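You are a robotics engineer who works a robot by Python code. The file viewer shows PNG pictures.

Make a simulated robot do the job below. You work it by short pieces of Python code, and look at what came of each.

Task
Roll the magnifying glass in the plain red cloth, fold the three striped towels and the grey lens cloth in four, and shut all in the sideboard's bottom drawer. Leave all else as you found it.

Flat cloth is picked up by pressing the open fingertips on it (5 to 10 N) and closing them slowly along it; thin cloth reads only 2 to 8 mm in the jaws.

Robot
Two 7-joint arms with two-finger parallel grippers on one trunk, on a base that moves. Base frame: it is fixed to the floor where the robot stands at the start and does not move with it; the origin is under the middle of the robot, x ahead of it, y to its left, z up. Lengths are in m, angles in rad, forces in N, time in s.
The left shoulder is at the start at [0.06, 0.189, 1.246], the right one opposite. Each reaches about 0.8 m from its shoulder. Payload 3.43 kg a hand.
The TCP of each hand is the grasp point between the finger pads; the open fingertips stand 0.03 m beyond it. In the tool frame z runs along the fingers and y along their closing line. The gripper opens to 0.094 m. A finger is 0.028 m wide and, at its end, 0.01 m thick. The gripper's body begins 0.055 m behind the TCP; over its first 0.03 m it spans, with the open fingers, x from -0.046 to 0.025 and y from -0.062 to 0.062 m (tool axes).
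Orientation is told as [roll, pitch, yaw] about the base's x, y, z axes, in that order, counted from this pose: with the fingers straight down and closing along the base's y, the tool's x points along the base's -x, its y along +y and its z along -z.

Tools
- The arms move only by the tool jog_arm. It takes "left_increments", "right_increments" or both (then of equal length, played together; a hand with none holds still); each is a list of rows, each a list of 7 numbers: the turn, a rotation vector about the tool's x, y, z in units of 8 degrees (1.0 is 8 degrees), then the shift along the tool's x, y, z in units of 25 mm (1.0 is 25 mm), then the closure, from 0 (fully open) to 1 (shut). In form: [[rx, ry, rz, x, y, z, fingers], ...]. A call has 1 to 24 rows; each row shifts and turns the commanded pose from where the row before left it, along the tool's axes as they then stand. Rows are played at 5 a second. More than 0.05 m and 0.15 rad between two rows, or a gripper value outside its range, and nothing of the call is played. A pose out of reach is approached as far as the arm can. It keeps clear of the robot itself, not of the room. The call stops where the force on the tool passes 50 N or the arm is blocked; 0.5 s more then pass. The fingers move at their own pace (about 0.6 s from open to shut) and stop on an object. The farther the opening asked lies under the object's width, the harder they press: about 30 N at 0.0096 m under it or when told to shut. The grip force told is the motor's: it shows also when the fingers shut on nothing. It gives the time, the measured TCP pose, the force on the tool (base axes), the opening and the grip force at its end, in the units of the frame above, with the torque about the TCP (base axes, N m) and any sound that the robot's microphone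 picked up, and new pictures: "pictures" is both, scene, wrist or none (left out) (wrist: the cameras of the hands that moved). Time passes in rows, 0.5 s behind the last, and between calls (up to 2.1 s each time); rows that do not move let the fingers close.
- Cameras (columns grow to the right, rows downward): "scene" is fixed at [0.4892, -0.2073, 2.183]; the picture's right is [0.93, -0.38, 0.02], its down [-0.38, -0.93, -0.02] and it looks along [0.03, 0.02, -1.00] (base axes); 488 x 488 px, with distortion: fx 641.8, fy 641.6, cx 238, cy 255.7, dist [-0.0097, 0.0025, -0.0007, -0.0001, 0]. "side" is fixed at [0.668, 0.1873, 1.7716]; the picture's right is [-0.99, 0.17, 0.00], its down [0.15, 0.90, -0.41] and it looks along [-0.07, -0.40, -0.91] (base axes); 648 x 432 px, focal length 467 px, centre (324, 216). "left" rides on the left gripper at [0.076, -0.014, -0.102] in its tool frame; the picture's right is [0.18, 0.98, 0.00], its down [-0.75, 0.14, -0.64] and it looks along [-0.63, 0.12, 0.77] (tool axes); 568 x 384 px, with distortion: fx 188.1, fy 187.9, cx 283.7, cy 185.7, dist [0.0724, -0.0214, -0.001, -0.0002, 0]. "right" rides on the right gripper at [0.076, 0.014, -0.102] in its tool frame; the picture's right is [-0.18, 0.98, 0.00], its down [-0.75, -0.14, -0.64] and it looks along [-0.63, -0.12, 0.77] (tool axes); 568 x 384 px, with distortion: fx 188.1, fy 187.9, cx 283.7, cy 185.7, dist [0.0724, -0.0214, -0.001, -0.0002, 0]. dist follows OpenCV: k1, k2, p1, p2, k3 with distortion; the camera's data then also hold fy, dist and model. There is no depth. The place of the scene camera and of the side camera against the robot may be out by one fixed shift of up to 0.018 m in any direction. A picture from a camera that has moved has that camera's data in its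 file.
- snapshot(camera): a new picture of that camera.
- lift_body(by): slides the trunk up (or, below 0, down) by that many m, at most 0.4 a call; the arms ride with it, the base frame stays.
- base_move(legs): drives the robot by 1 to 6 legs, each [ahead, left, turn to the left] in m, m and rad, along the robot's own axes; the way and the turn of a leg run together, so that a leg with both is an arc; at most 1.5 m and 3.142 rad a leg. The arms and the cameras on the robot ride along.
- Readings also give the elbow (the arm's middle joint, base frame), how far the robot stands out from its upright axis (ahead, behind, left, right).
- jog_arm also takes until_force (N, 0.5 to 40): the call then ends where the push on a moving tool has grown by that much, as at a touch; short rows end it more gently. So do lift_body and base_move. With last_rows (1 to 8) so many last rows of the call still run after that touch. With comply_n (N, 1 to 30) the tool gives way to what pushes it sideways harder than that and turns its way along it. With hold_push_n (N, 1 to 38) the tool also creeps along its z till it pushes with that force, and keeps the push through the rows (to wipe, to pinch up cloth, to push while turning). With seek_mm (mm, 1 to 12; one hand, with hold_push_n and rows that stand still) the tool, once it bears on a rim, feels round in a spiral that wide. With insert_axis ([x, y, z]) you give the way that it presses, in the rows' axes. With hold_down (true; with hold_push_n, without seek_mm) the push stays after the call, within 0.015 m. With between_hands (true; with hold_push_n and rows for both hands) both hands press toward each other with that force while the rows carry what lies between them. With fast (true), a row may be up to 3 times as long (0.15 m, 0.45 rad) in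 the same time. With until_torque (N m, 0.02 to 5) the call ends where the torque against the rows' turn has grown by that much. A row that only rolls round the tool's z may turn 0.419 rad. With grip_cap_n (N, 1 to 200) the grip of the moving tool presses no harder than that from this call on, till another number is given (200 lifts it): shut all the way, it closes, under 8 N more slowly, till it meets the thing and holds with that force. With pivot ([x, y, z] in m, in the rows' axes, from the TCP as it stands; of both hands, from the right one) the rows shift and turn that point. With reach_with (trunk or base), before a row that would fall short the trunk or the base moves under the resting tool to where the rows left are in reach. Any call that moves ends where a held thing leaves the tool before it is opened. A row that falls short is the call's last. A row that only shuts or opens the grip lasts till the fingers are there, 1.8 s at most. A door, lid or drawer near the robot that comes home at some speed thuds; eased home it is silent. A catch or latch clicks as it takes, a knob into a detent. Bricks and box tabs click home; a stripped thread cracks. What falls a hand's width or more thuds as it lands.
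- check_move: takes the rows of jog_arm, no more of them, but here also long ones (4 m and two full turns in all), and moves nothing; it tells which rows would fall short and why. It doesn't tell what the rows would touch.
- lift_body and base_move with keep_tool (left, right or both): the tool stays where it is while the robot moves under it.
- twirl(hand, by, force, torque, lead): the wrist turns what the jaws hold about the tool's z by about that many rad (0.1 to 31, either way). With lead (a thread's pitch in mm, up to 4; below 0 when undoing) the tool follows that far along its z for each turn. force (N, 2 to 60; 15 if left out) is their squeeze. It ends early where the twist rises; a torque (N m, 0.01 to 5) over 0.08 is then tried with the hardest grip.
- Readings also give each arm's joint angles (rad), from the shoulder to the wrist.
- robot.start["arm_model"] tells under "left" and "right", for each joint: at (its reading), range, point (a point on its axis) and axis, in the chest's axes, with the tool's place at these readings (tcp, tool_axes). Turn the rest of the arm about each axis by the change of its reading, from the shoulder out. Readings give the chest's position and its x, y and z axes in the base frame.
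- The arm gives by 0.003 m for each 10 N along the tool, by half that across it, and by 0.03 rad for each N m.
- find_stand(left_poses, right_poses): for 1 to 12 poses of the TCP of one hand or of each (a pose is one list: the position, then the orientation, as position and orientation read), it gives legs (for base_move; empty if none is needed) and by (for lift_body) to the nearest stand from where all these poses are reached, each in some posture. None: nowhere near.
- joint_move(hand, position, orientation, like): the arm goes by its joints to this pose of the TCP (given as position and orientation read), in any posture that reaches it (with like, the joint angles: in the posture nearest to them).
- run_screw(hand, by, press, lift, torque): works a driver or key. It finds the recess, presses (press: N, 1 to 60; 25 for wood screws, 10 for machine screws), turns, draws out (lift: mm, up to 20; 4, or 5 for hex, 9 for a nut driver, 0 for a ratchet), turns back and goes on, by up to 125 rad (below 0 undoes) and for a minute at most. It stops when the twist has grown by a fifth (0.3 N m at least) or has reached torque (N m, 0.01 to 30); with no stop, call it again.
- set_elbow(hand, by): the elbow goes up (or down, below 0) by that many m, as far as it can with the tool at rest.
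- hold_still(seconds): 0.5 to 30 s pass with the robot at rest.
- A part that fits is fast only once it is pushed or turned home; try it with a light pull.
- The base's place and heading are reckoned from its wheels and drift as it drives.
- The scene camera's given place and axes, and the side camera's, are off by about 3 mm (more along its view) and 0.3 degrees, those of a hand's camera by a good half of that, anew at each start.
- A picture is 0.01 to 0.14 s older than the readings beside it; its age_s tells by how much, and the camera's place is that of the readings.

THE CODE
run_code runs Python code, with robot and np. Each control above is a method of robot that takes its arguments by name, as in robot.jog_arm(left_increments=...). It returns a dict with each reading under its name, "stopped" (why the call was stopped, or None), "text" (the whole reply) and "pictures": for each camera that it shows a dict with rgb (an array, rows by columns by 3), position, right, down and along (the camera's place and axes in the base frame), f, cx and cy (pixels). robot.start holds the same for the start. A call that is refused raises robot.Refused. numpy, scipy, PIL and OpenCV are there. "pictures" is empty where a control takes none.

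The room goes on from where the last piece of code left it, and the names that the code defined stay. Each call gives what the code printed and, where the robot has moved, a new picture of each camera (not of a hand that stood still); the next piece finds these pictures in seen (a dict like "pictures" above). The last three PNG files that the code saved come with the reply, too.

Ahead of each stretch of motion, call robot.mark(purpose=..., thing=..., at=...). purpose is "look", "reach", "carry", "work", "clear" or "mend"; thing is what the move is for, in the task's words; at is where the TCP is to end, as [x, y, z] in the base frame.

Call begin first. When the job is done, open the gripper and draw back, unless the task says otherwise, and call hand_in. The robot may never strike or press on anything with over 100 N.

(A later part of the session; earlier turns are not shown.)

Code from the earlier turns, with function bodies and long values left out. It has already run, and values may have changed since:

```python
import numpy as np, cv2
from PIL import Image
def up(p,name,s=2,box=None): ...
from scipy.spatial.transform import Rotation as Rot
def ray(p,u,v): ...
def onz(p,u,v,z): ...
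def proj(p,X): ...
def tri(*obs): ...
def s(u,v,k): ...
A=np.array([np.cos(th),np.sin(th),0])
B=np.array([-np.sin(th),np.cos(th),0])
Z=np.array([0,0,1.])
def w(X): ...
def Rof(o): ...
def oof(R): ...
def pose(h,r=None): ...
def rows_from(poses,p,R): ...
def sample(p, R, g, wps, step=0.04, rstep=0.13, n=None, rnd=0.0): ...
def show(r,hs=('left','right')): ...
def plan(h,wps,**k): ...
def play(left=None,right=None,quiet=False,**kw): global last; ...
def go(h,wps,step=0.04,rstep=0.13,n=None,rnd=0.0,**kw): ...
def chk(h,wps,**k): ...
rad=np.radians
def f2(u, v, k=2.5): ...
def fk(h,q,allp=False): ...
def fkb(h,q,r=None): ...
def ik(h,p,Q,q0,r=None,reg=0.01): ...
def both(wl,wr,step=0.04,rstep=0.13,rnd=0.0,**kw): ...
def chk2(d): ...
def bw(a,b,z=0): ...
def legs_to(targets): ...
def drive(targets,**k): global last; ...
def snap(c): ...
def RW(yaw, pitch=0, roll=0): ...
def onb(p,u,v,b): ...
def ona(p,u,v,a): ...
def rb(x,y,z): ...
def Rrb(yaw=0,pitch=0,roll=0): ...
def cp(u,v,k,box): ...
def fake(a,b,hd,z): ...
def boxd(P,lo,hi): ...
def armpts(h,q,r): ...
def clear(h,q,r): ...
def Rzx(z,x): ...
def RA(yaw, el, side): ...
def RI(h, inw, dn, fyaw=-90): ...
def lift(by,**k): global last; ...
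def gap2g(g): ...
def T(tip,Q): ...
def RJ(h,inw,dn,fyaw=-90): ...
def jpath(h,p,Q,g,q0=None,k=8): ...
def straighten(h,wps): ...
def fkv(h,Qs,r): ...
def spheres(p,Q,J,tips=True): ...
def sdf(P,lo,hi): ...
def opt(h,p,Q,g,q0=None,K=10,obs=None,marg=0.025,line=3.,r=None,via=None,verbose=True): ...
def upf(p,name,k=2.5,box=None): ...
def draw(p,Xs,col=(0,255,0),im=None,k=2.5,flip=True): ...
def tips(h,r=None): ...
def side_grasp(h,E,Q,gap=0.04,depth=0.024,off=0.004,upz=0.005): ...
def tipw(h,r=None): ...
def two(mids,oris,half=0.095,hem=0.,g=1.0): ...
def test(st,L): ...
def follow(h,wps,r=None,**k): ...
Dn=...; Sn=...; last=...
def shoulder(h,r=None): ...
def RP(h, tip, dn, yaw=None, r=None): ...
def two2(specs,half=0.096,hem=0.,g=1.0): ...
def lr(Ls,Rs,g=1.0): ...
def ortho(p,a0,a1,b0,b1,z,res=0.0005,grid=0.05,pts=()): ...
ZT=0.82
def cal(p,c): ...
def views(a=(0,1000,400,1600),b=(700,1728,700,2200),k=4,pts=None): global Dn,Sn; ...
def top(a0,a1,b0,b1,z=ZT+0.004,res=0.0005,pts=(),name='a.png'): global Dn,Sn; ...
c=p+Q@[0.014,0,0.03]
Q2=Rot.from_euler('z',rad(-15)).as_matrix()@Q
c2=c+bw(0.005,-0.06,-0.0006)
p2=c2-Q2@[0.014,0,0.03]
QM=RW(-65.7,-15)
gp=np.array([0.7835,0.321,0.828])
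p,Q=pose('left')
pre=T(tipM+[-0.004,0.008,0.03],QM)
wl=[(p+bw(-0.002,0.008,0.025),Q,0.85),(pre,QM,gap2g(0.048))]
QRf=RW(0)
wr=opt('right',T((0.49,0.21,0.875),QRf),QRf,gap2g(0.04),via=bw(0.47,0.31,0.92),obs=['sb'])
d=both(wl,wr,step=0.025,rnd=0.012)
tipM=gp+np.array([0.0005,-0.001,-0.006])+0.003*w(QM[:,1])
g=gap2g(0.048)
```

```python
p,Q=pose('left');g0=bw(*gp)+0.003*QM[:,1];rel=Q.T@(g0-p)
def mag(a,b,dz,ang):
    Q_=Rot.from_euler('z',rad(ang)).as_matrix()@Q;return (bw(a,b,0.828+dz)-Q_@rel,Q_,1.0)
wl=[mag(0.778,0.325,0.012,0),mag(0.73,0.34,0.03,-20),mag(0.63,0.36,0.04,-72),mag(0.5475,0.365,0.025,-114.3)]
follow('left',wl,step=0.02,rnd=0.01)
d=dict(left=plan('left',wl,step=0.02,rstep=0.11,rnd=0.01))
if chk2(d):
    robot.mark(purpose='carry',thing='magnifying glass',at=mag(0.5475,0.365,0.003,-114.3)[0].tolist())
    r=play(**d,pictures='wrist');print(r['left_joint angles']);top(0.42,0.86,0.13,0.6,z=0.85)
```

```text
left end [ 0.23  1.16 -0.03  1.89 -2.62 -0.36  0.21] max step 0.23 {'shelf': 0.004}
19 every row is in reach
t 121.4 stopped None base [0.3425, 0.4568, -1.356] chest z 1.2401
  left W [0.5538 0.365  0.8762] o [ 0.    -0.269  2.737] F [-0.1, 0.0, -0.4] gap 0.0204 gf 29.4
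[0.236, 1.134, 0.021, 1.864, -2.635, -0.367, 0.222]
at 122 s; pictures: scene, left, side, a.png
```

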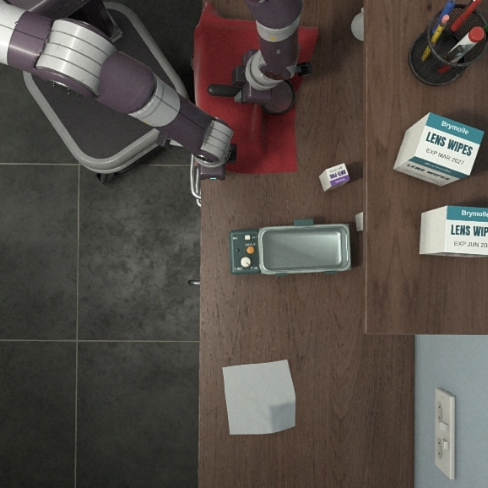

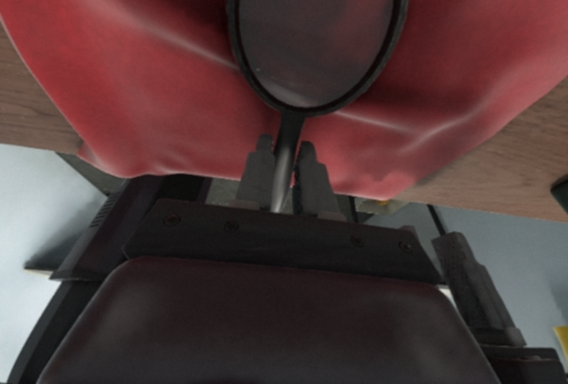

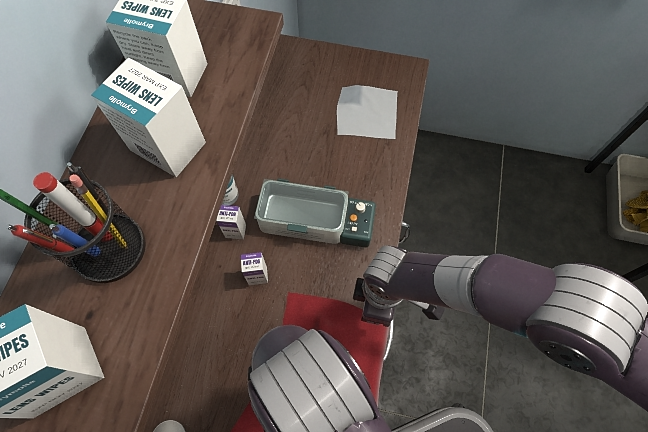

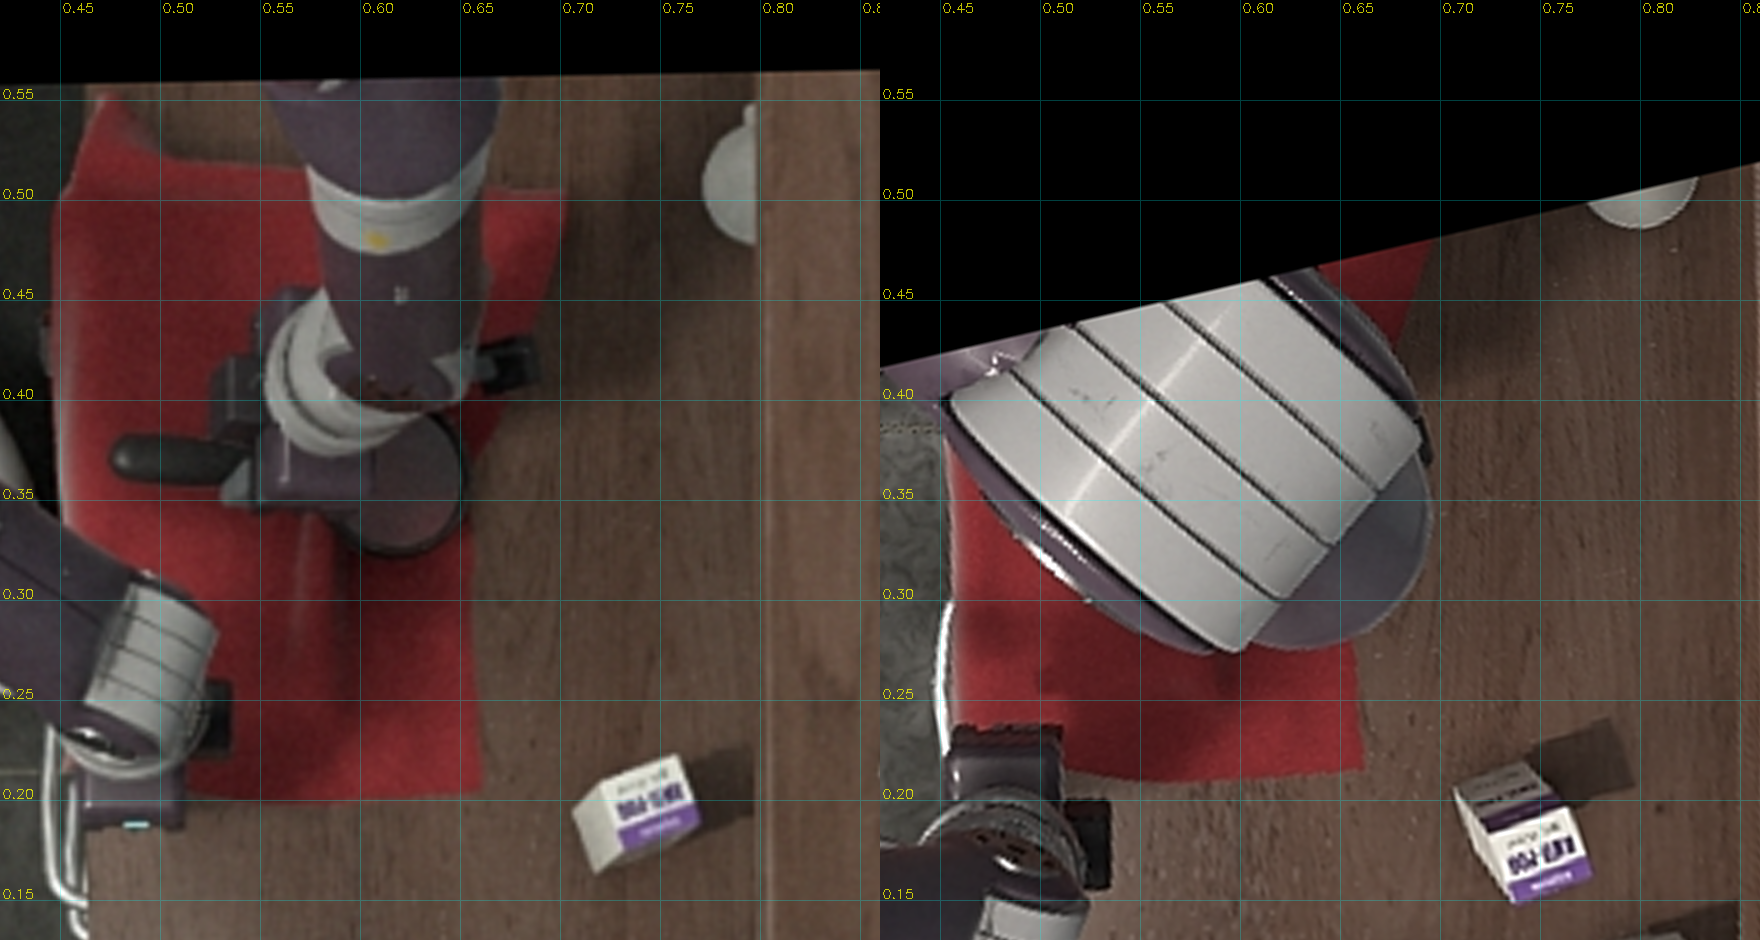

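```python
robot.mark(purpose='mend',thing='red cloth pushed out of place',at=bw(0.625,0.23,0.85).tolist())
last=robot.lift_body(by=-0.08,keep_tool='both');show(last)
QD=RW(8,-33)
def byedge(c,Q): return bw(*c)-Q@[0.014,0,0.03]
wr=opt('right',byedge((0.63,0.232,0.838),QD),QD,1.0,obs=['sb'],marg=0.01,via=bw(0.56,0.215,0.895))
follow('right',wr+[(byedge((0.63,0.232,0.82),QD),QD,1),(byedge((0.676,0.24,0.82),QD),QD,1)],step=0.02)
d=dict(right=plan('right',wr+[(byedge((0.63,0.232,0.82),QD),QD,1),(byedge((0.676,0.24,0.82),QD),QD,1)],step=0.025));chk2(d)
```

```text
t 124.2 stopped None base [0.3425, 0.4568, -1.356] chest z 1.1624
  left W [0.5542 0.3657 0.8767] o [ 0.004 -0.269  2.738] F [-0.1, -0.1, -0.2] gap 0.0204 gf 29.5
  right W [0.4899 0.21   0.9053] o [-0.003  0.004 -0.398] F [-0.1, 0.2, 0.2] gap 0.0384 gf 0.1
right end [-0.61  1.35 -0.11  1.16  0.87  0.34 -1.26] err 0.0 off line 0.002 clear {'sb': 0.024}
right end [-0.65  1.63 -0.2   0.72  0.5   0.52 -0.82] max step 0.2 {'sb': 0.054}
9 every row is in reach
at 125 s; pictures: scene, side
```

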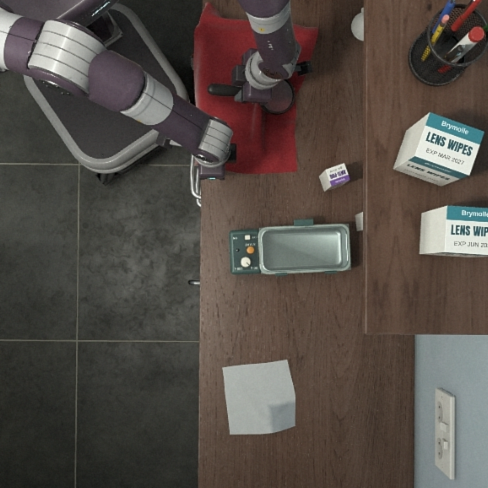

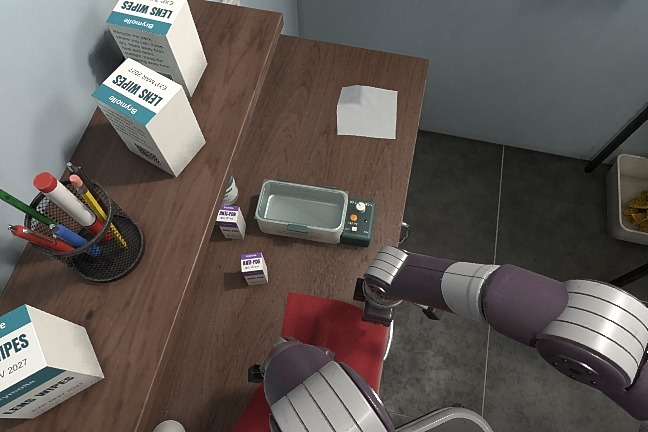

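```python
r=go('right',wr,step=0.03)
r=go('right',[(byedge((0.63,0.232,0.812),QD),QD,1)],step=0.004,until_force=3)
p,Q_=pose('right');print(w(p+Q_@[0.014,0,0.03]))
if r['stopped']:
    r=go('right',[(p-Z*0.0008,Q_,1),(p+bw(0.046,0.007,-0.0008),Q_,1)],step=0.008,pictures='wrist')
top(0.40,0.8,0.13,0.6)
Lp=snap('left');up(Lp,'b.png',2.5)
```

```text
t 126.1 stopped None base [0.3425, 0.4568, -1.356] chest z 1.1624
  right W [0.6253 0.2307 0.871 ] o [ 0.002 -0.578 -0.257] F [-0.8, -0.2, 0.1] gap 0.0 gf 23.4
t 128.1 stopped stopped in row 7 (right hand): the force on the tool changed by as much as was asked; the commanded pose now lies on the row's line, as far along as the tool got base [0.3425, 0.4568, -1.356] chest z 1.1623
  right W [0.6265 0.2312 0.8517] o [ 0.002 -0.579 -0.257] F [-0.8, -0.3, 0.9] gap 0.0 gf 23.1
[0.6312 0.232  0.8189]
t 129.6 stopped None base [0.3425, 0.4568, -1.356] chest z 1.1624
  right W [0.6723 0.2388 0.8515] o [ 0.001 -0.576 -0.258] F [-1.5, -0.3, 1.7] gap 0.0 gf 23.6
at 130 s; pictures: scene, right, side, a.png, b.png
```

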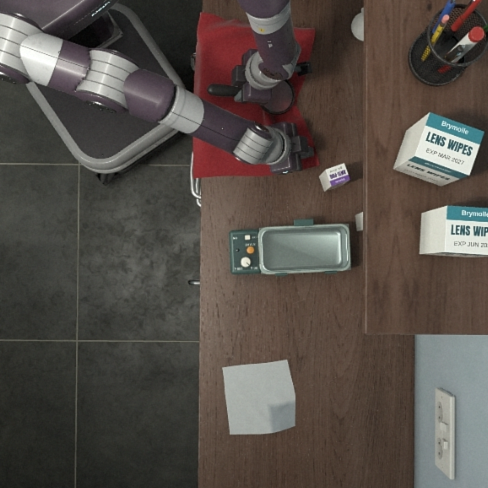

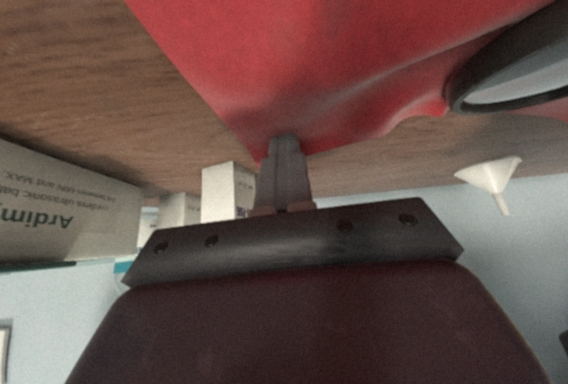

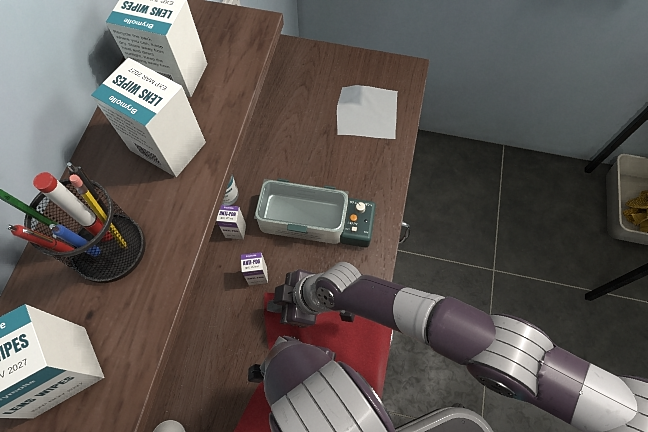

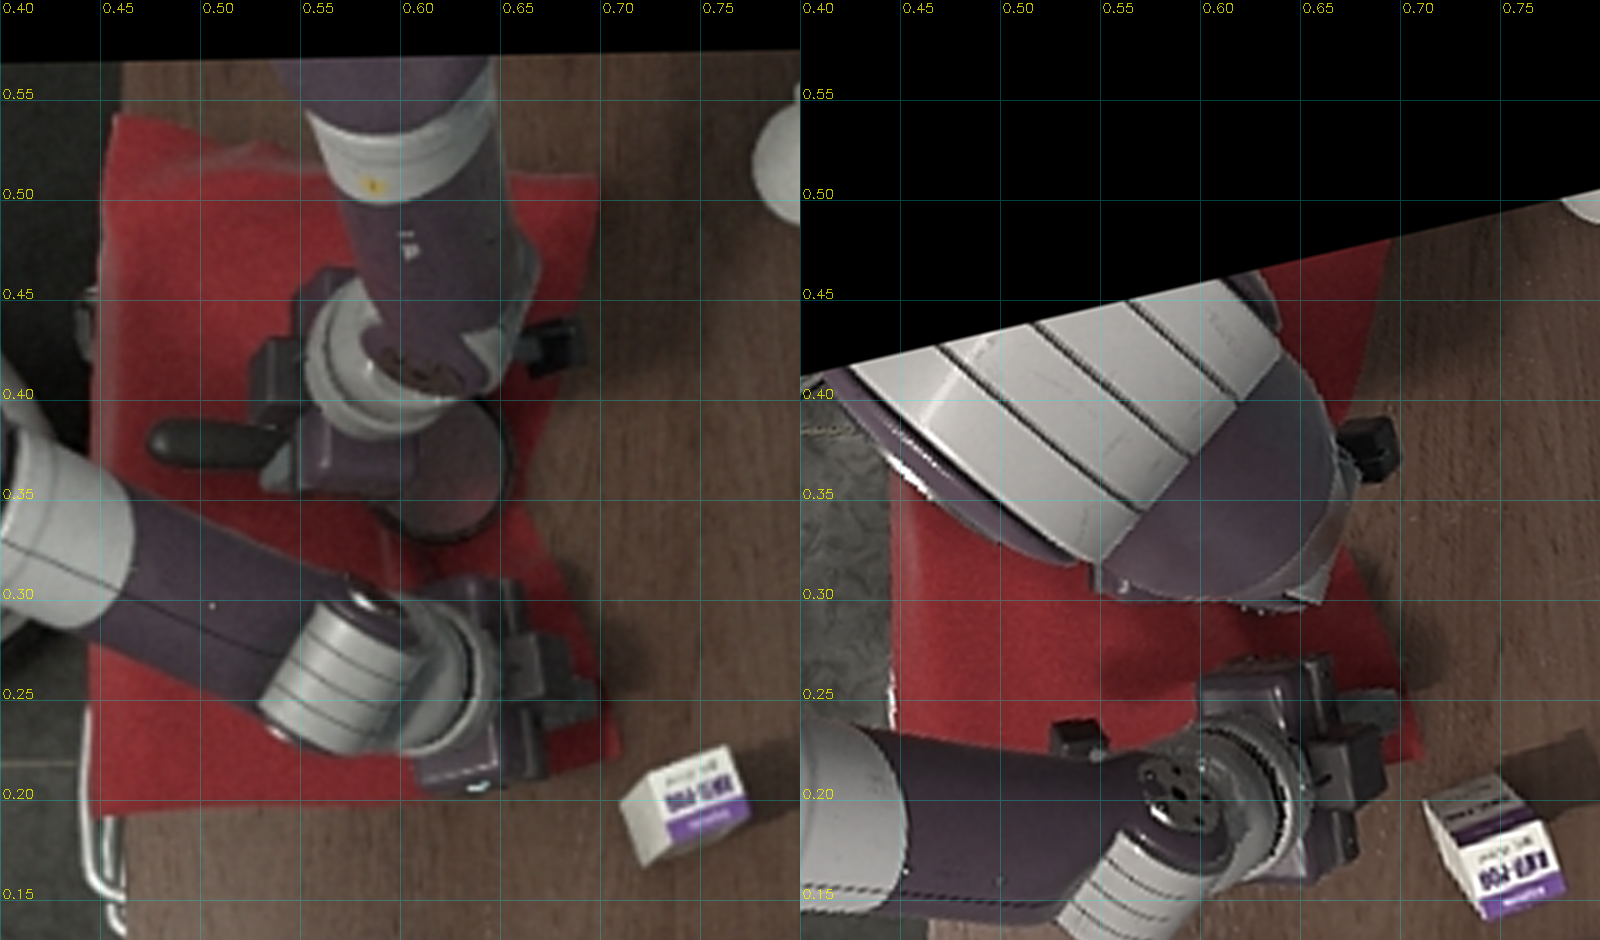

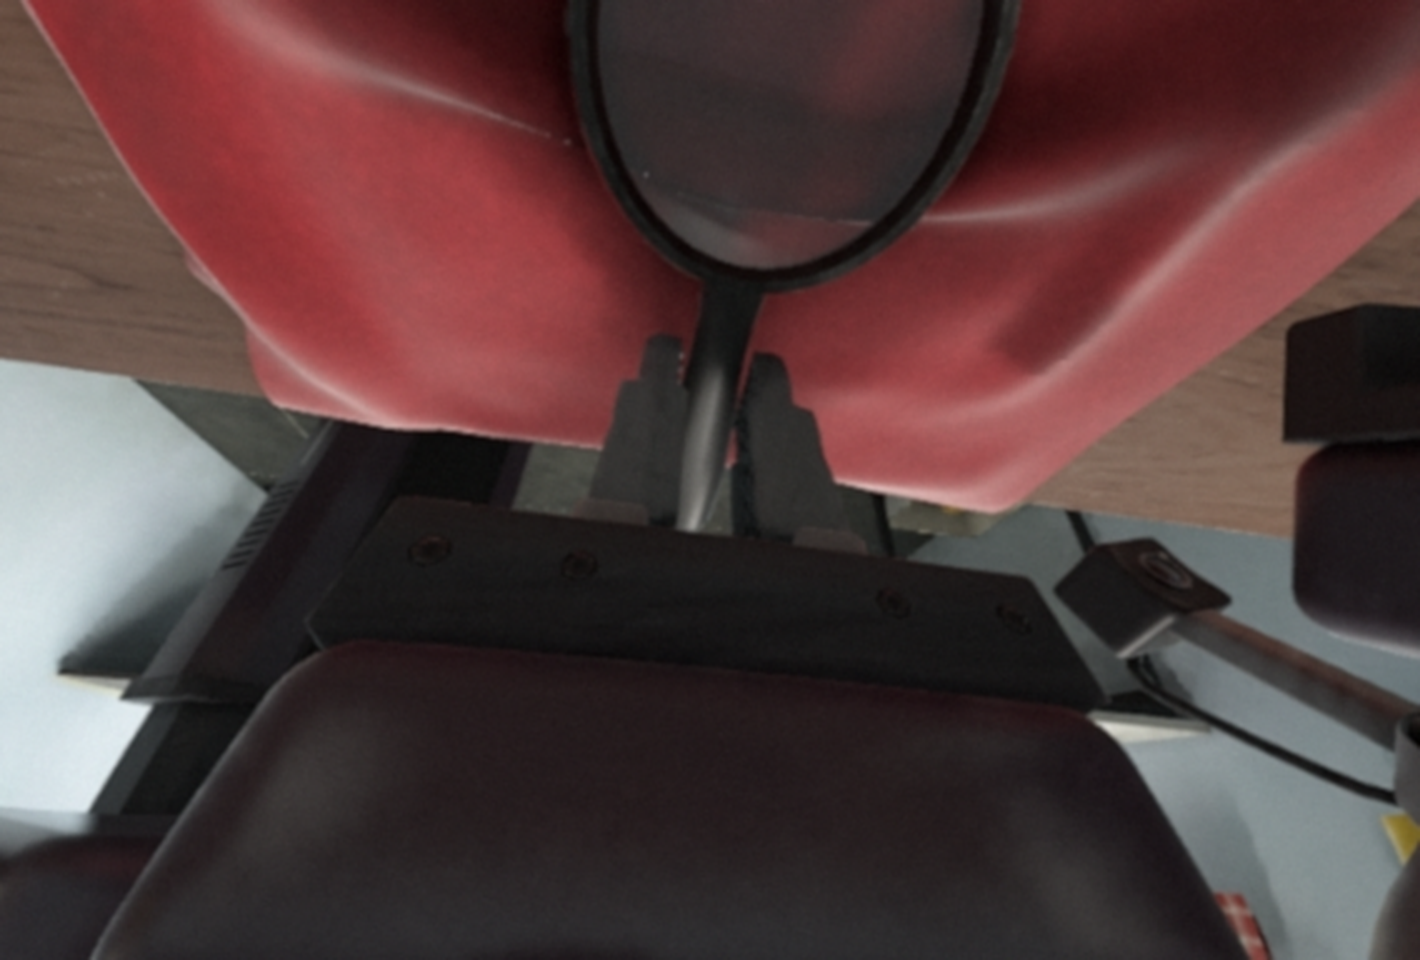

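```python
p,Q=pose('left')
r=go('left',[(p+bw(0.03,0,0.0),Q,1),(p+bw(0.046,0,0.02),Q,1)],step=0.008,rnd=0.004,pictures='wrist')
top(0.40,0.8,0.13,0.6)
up(snap('right'),'b.png',2.5)
```

```text
t 131.6 stopped None base [0.3425, 0.4568, -1.356] chest z 1.1624
  left W [0.5998 0.3657 0.8963] o [ 0.004 -0.27   2.738] F [0.1, 0.4, -0.8] gap 0.0204 gf 29.1
at 132 s; pictures: scene, left, side, a.png, b.png
```

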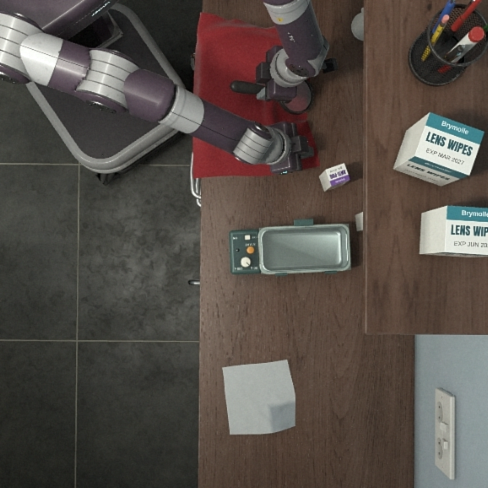

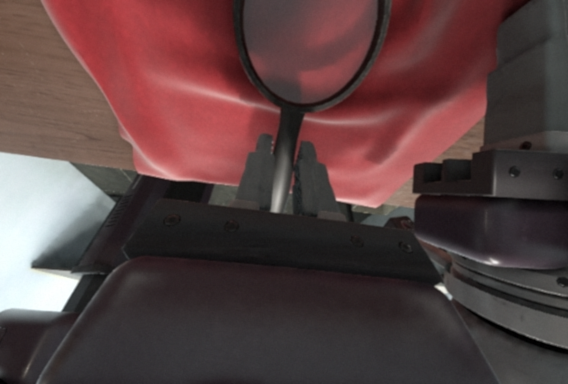

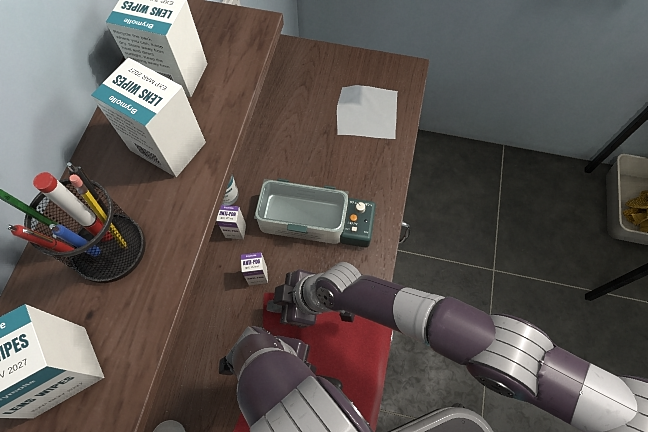

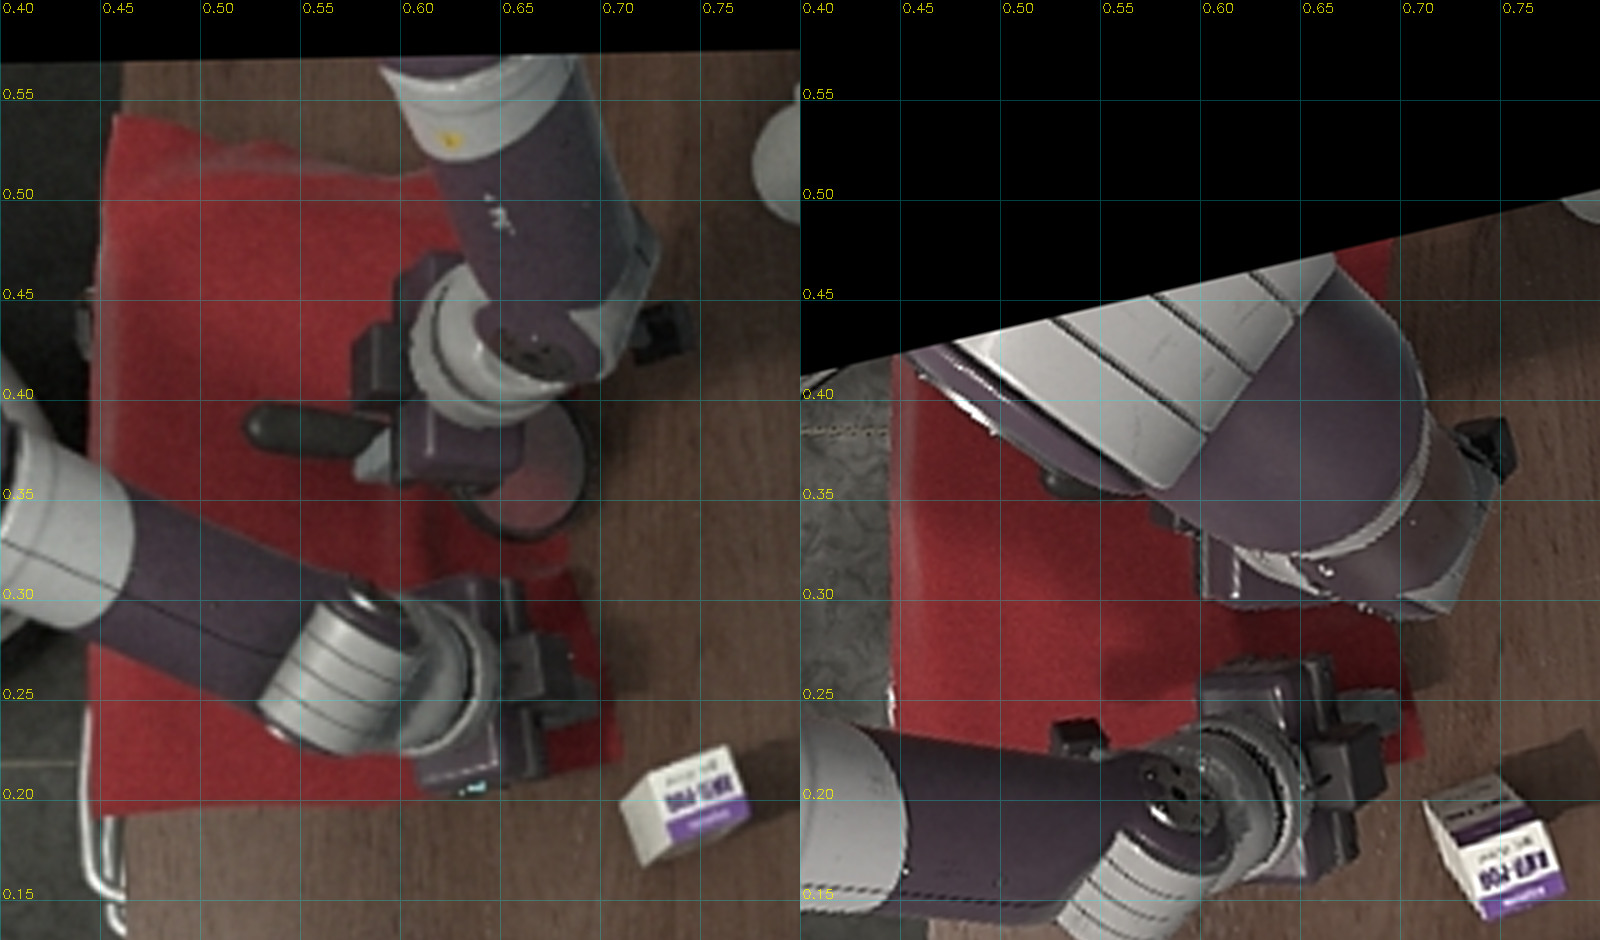

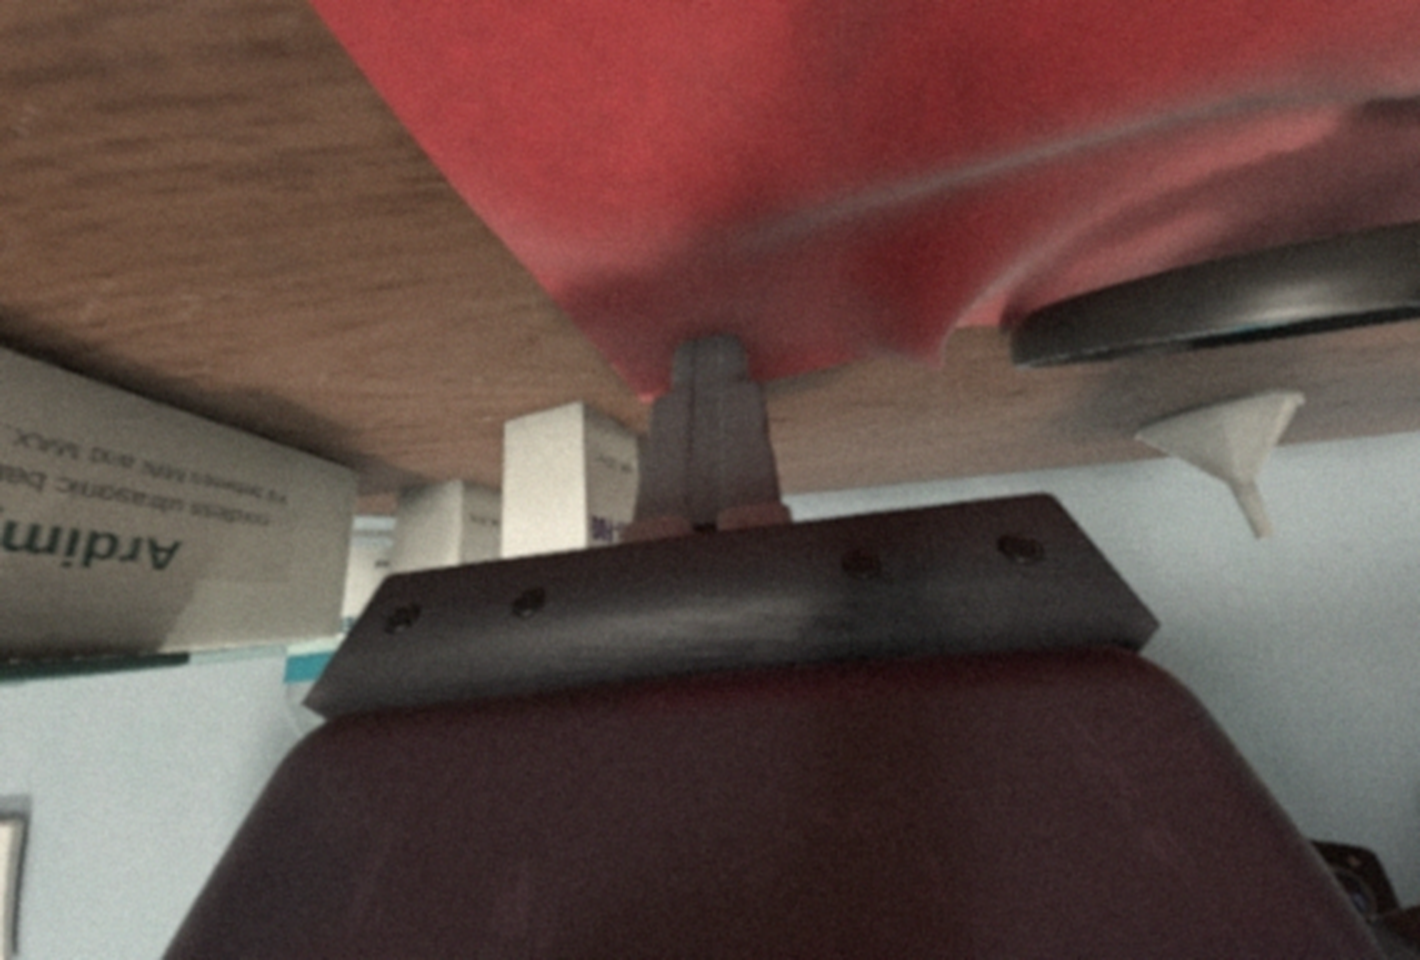

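```python
p,Q=pose('left');piv=p+Q@[-0.012,0,0.026]
def rotB(deg): return Rot.from_rotvec(B*rad(deg)).as_matrix()
Q2=rotB(-32)@Q;print(w(Q2[:,2]))
wl=[(piv+bw(0.008,0,0.016)-Q2@[-0.012,0,0.026],Q2,1)]
follow('left',wl,step=0.02,rstep=0.07)
d=dict(left=plan('left',wl,rstep=0.07))
if chk2(d):
    r=play(**d,pictures='wrist');top(0.40,0.8,0.13,0.6);up(snap('right'),'b.png',2.5);up(r['pictures']['left'],'c.png',2.5)
```

```text
[ 0.2845 -0.0024 -0.9587]
left end [ 0.08  0.82 -0.18  2.33 -1.65  0.22 -0.63] max step 1.57 {}
8 left hand would fall short: row 3, 4, 5, 6, 7, 8 (row 3: joint 5 at its end (1 is at the shoulder); short by 0.002 m and 0.052 rad; another posture of the arm reaches the last pose; with reach_with the robot looks for a place from which the rows are in reach)
at 132 s; pictures: scene, side
```

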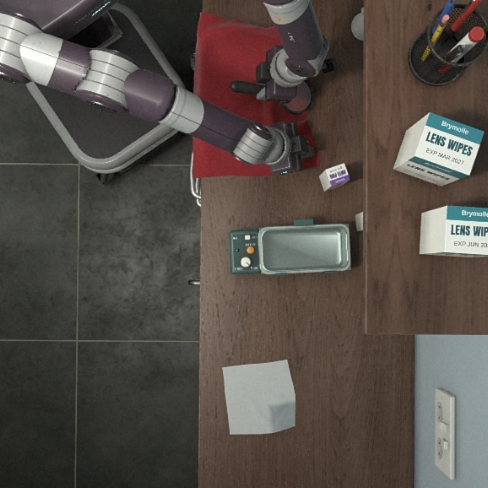

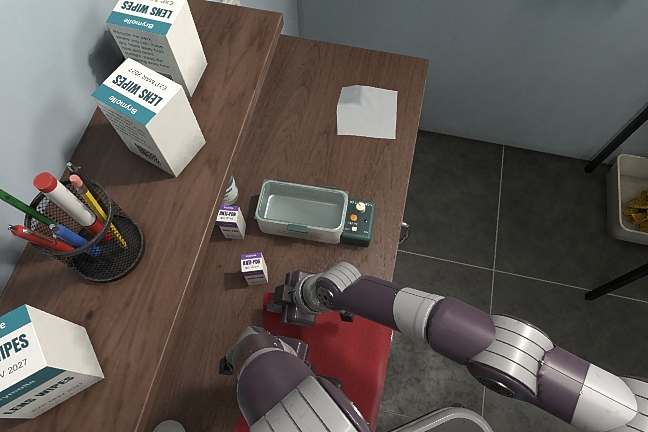

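```python
p,Q=pose('left')
wl=[(p+bw(0.009,0,0.02),Q,1),(p+bw(0.02,0,0.038),Q,1),(p+bw(0.026,0,0.055),Q,1)]
follow('left',wl,step=0.02)
d=dict(left=plan('left',wl,step=0.01))
if chk2(d):
    r=play(**d,pictures='wrist');top(0.40,0.8,0.13,0.6);up(snap('right'),'b.png',2.5);up(r['pictures']['left'],'c.png',2.5)
```

```text
left end [ 0.37  0.9  -0.22  1.91 -2.84 -0.77  0.35] max step 0.16 {'shelf': 0.021}
7 left hand would fall short: row 4 (row 4: joint 5 at its end (1 is at the shoulder); short by 0.003 m and 0.0 rad; another posture of the arm reaches the last pose; with reach_with the robot looks for a place from which the rows are in reach)
at 132 s; pictures: scene, side
```

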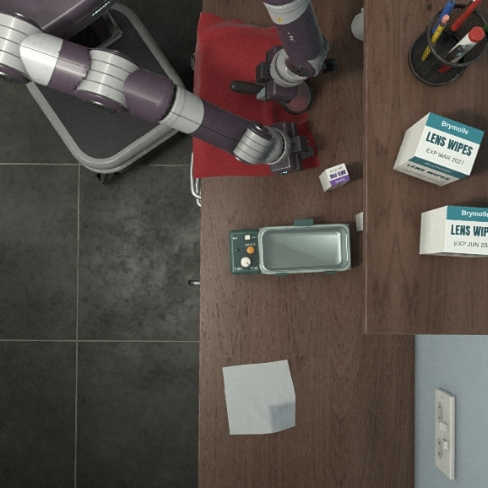

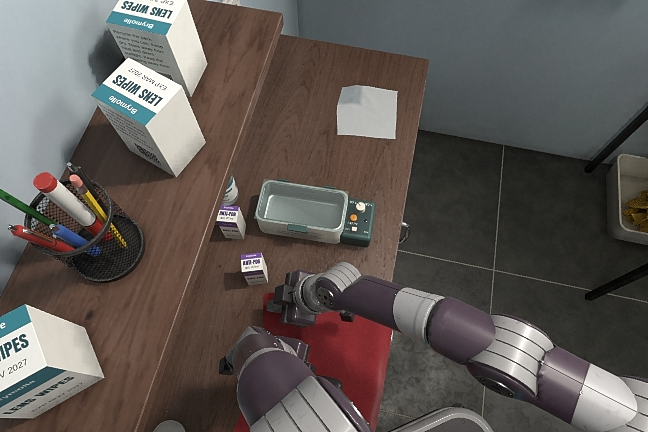

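```python
def rotA(deg): return Rot.from_rotvec(A*rad(deg)).as_matrix()
Q2=rotA(-5)@Q;print(w(Q2[:,2]))
tp=p+0.026*Q[:,2]
wl=[(tp+bw(0.009,0,0.02)-0.026*Q2[:,2],Q2,1),(tp+bw(0.02,0,0.038)-0.026*Q2[:,2],Q2,1),(tp+bw(0.026,0,0.055)-0.026*Q2[:,2],Q2,1)]
follow('left',wl,step=0.02)
d=dict(left=plan('left',wl,step=0.01))
if chk2(d):
    r=play(**d,pictures='wrist');top(0.40,0.8,0.13,0.6);up(snap('right'),'b.png',2.5);up(r['pictures']['left'],'c.png',2.5)
```

```text
[-0.2667 -0.0864 -0.9599]
left end [ 0.38  0.83 -0.1   1.87 -2.82 -0.74  0.29] max step 0.1 {'shelf': 0.021}
7 every row is in reach
t 133.3 stopped None base [0.3425, 0.4568, -1.356] chest z 1.1624
  left W [0.6261 0.3673 0.9515] o [ 0.093 -0.267  2.716] F [1.1, 0.1, -1.2] gap 0.0204 gf 29.5
at 133 s; pictures: scene, left, side, a.png, b.png, c.png
```

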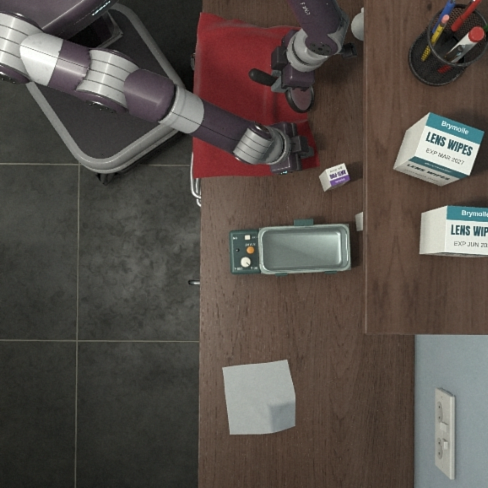

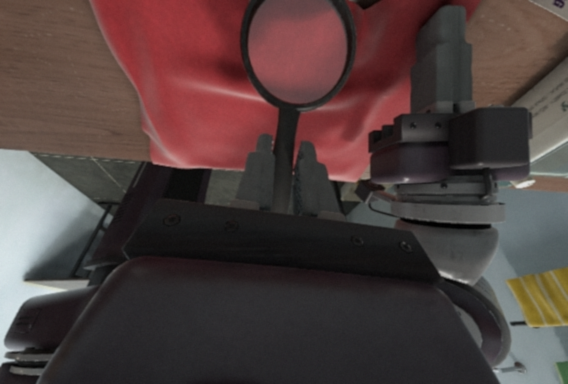

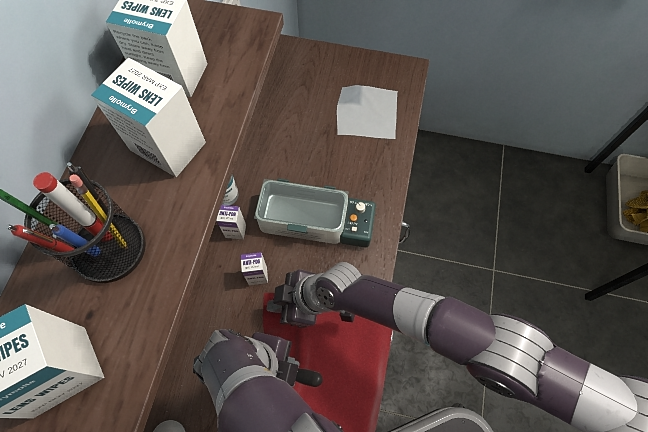

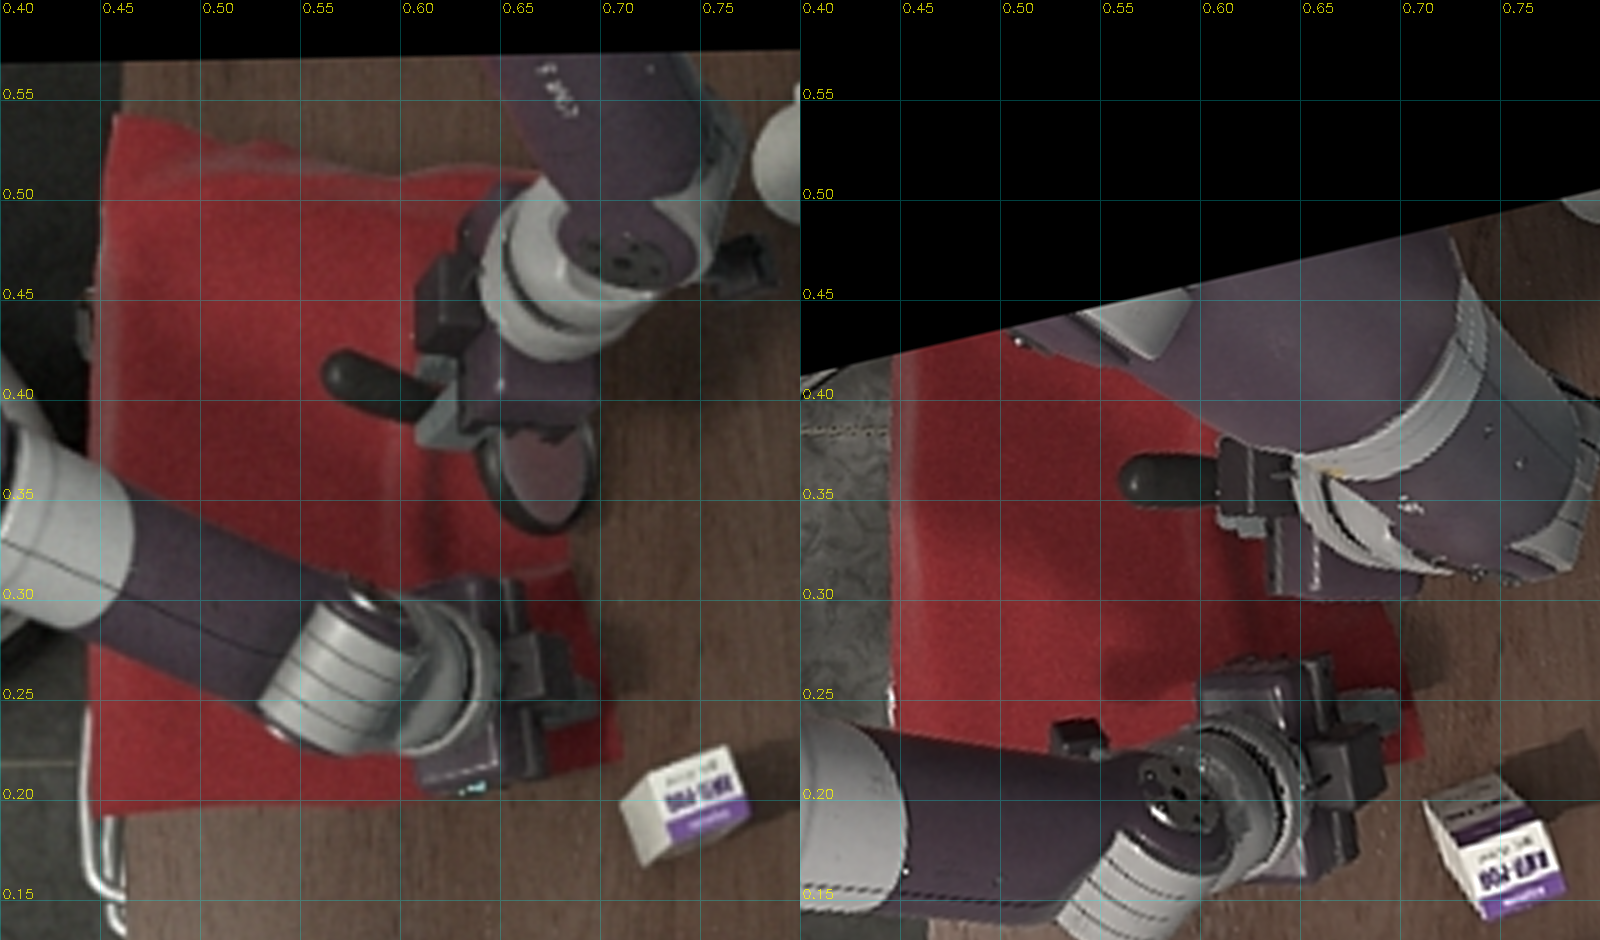

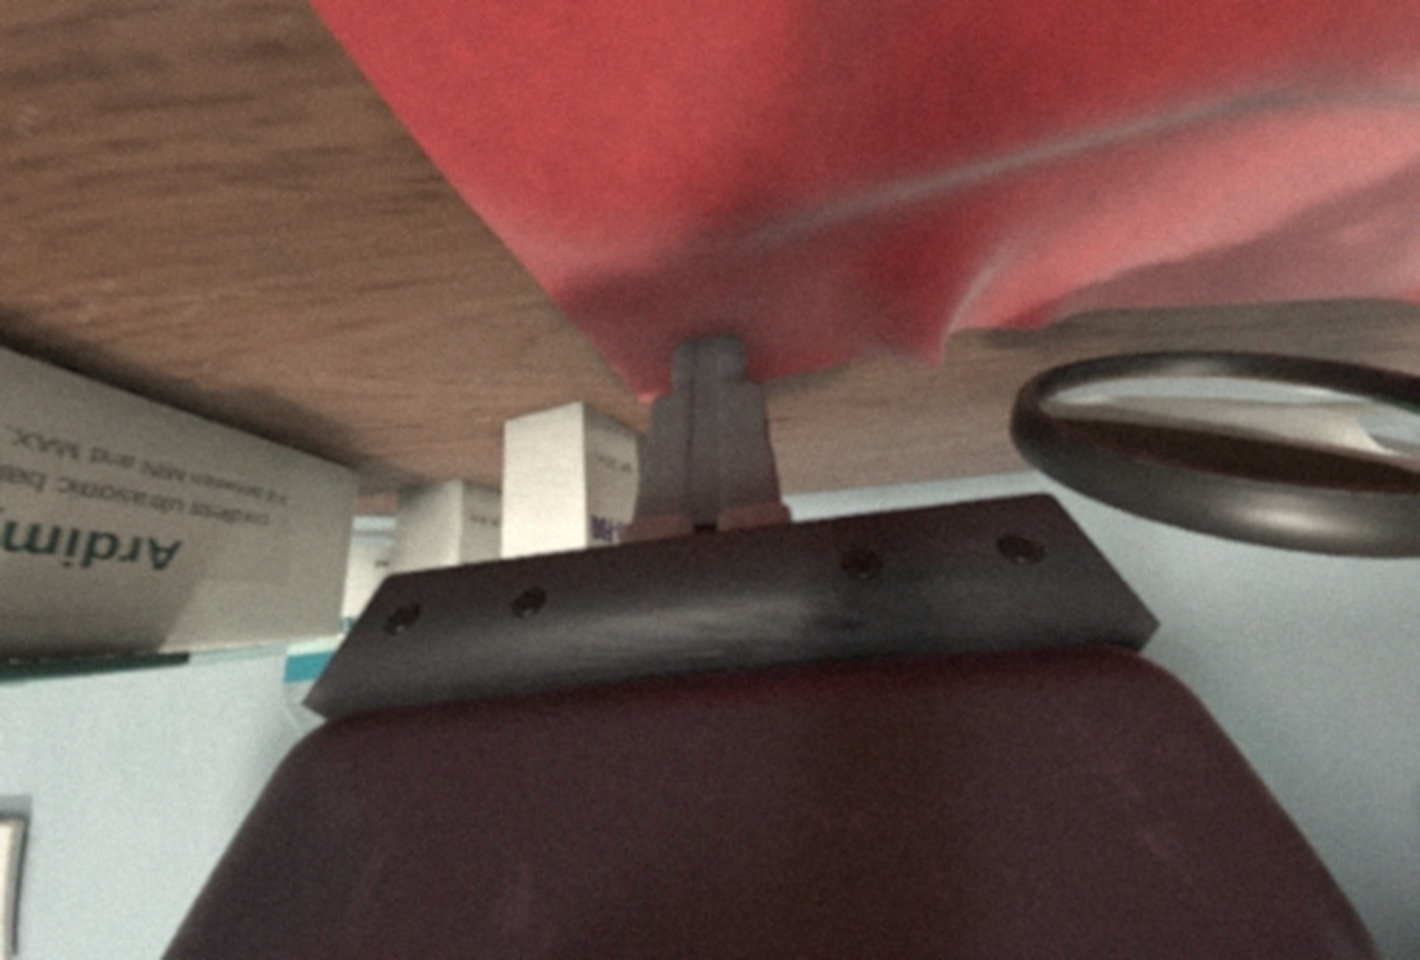

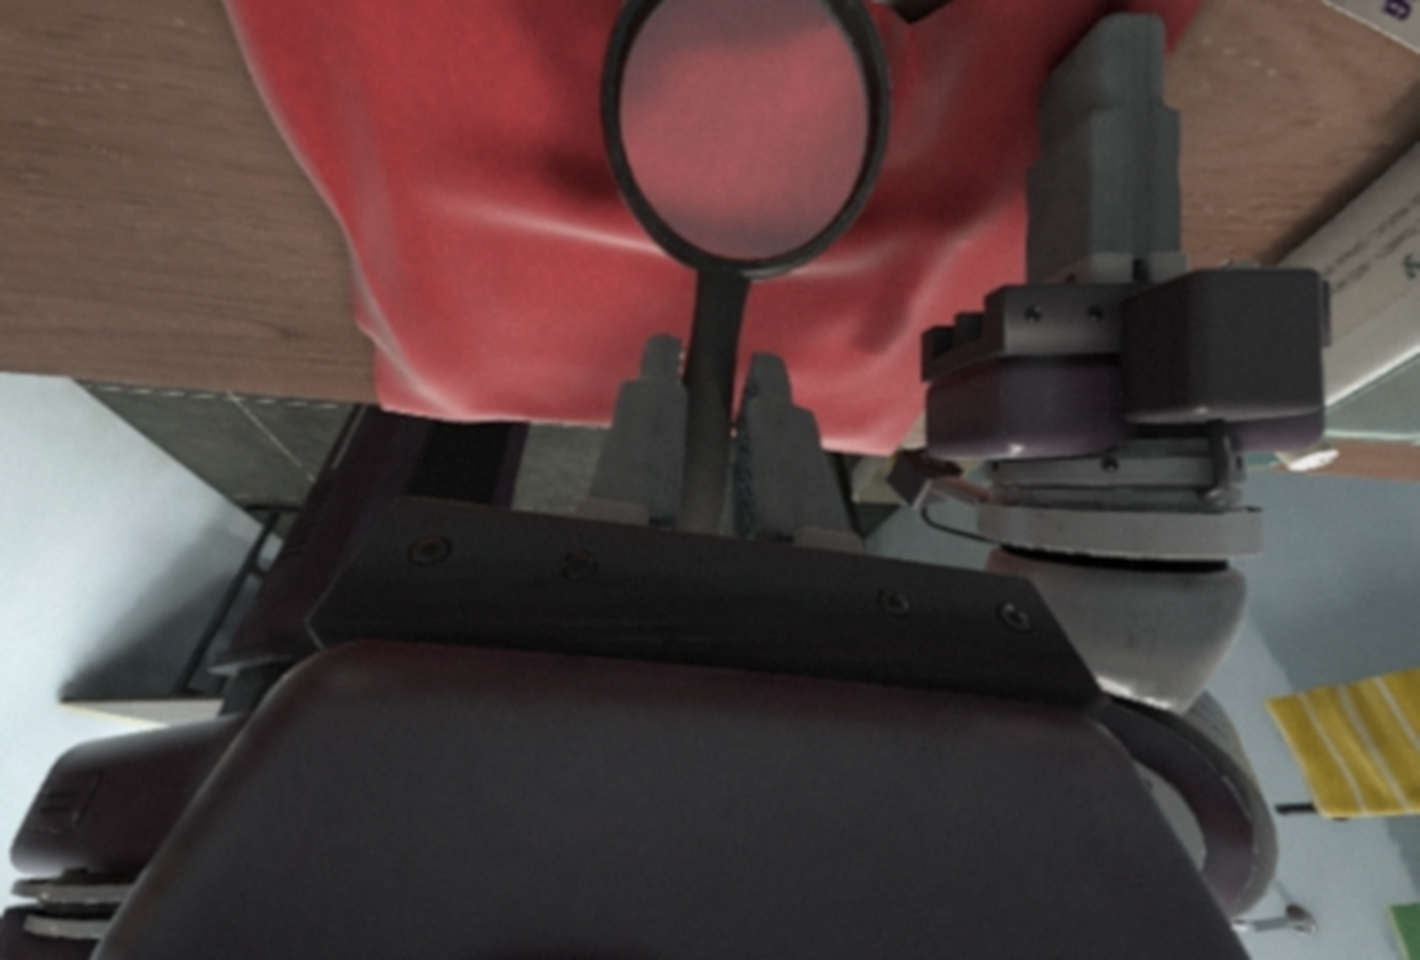

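```python
p,Q_=pose('right')
r=go('right',[(p+bw(0.0,-0.016,-0.0005),Q_,1)],step=0.006)
top(0.40,0.8,0.13,0.6);up(snap('right'),'b.png',2.5)
def triW(sa,sb,da,db,z=ZT+0.004):
    return tri((Sn,*proj(Sn,bw(sa,sb,z))[0]),(Dn,*proj(Dn,bw(da,db,z))[0]))
X,e=triW(0.571,0.414,0.569,0.360);print('handle end ball',w(X),e)
Lp=snap('left')
X2,e=tri((Sn,*proj(Sn,bw(0.667,0.372,0.824))[0]),(Lp,*s(745,105,2.5)));print('lens c',w(X2),e)
v=w(X2-X);print(np.linalg.norm(v),v/np.linalg.norm(v),tipw('left'))
```

```text
t 134.3 stopped None base [0.3425, 0.4568, -1.356] chest z 1.1624
  right W [0.6731 0.2229 0.8514] o [ 0.002 -0.579 -0.258] F [-0.6, 0.7, 3.6] gap 0.0 gf 23.2
handle end ball [0.565  0.3706 0.9635] [0.0006, 0.0006]
lens c [0.6659 0.3614 0.8537] [0.0031, 0.0031]
0.14946265375932996 [ 0.6751 -0.0611 -0.7352] [0.618  0.3647 0.9225]
at 134 s; pictures: scene, right, side, a.png, b.png
```

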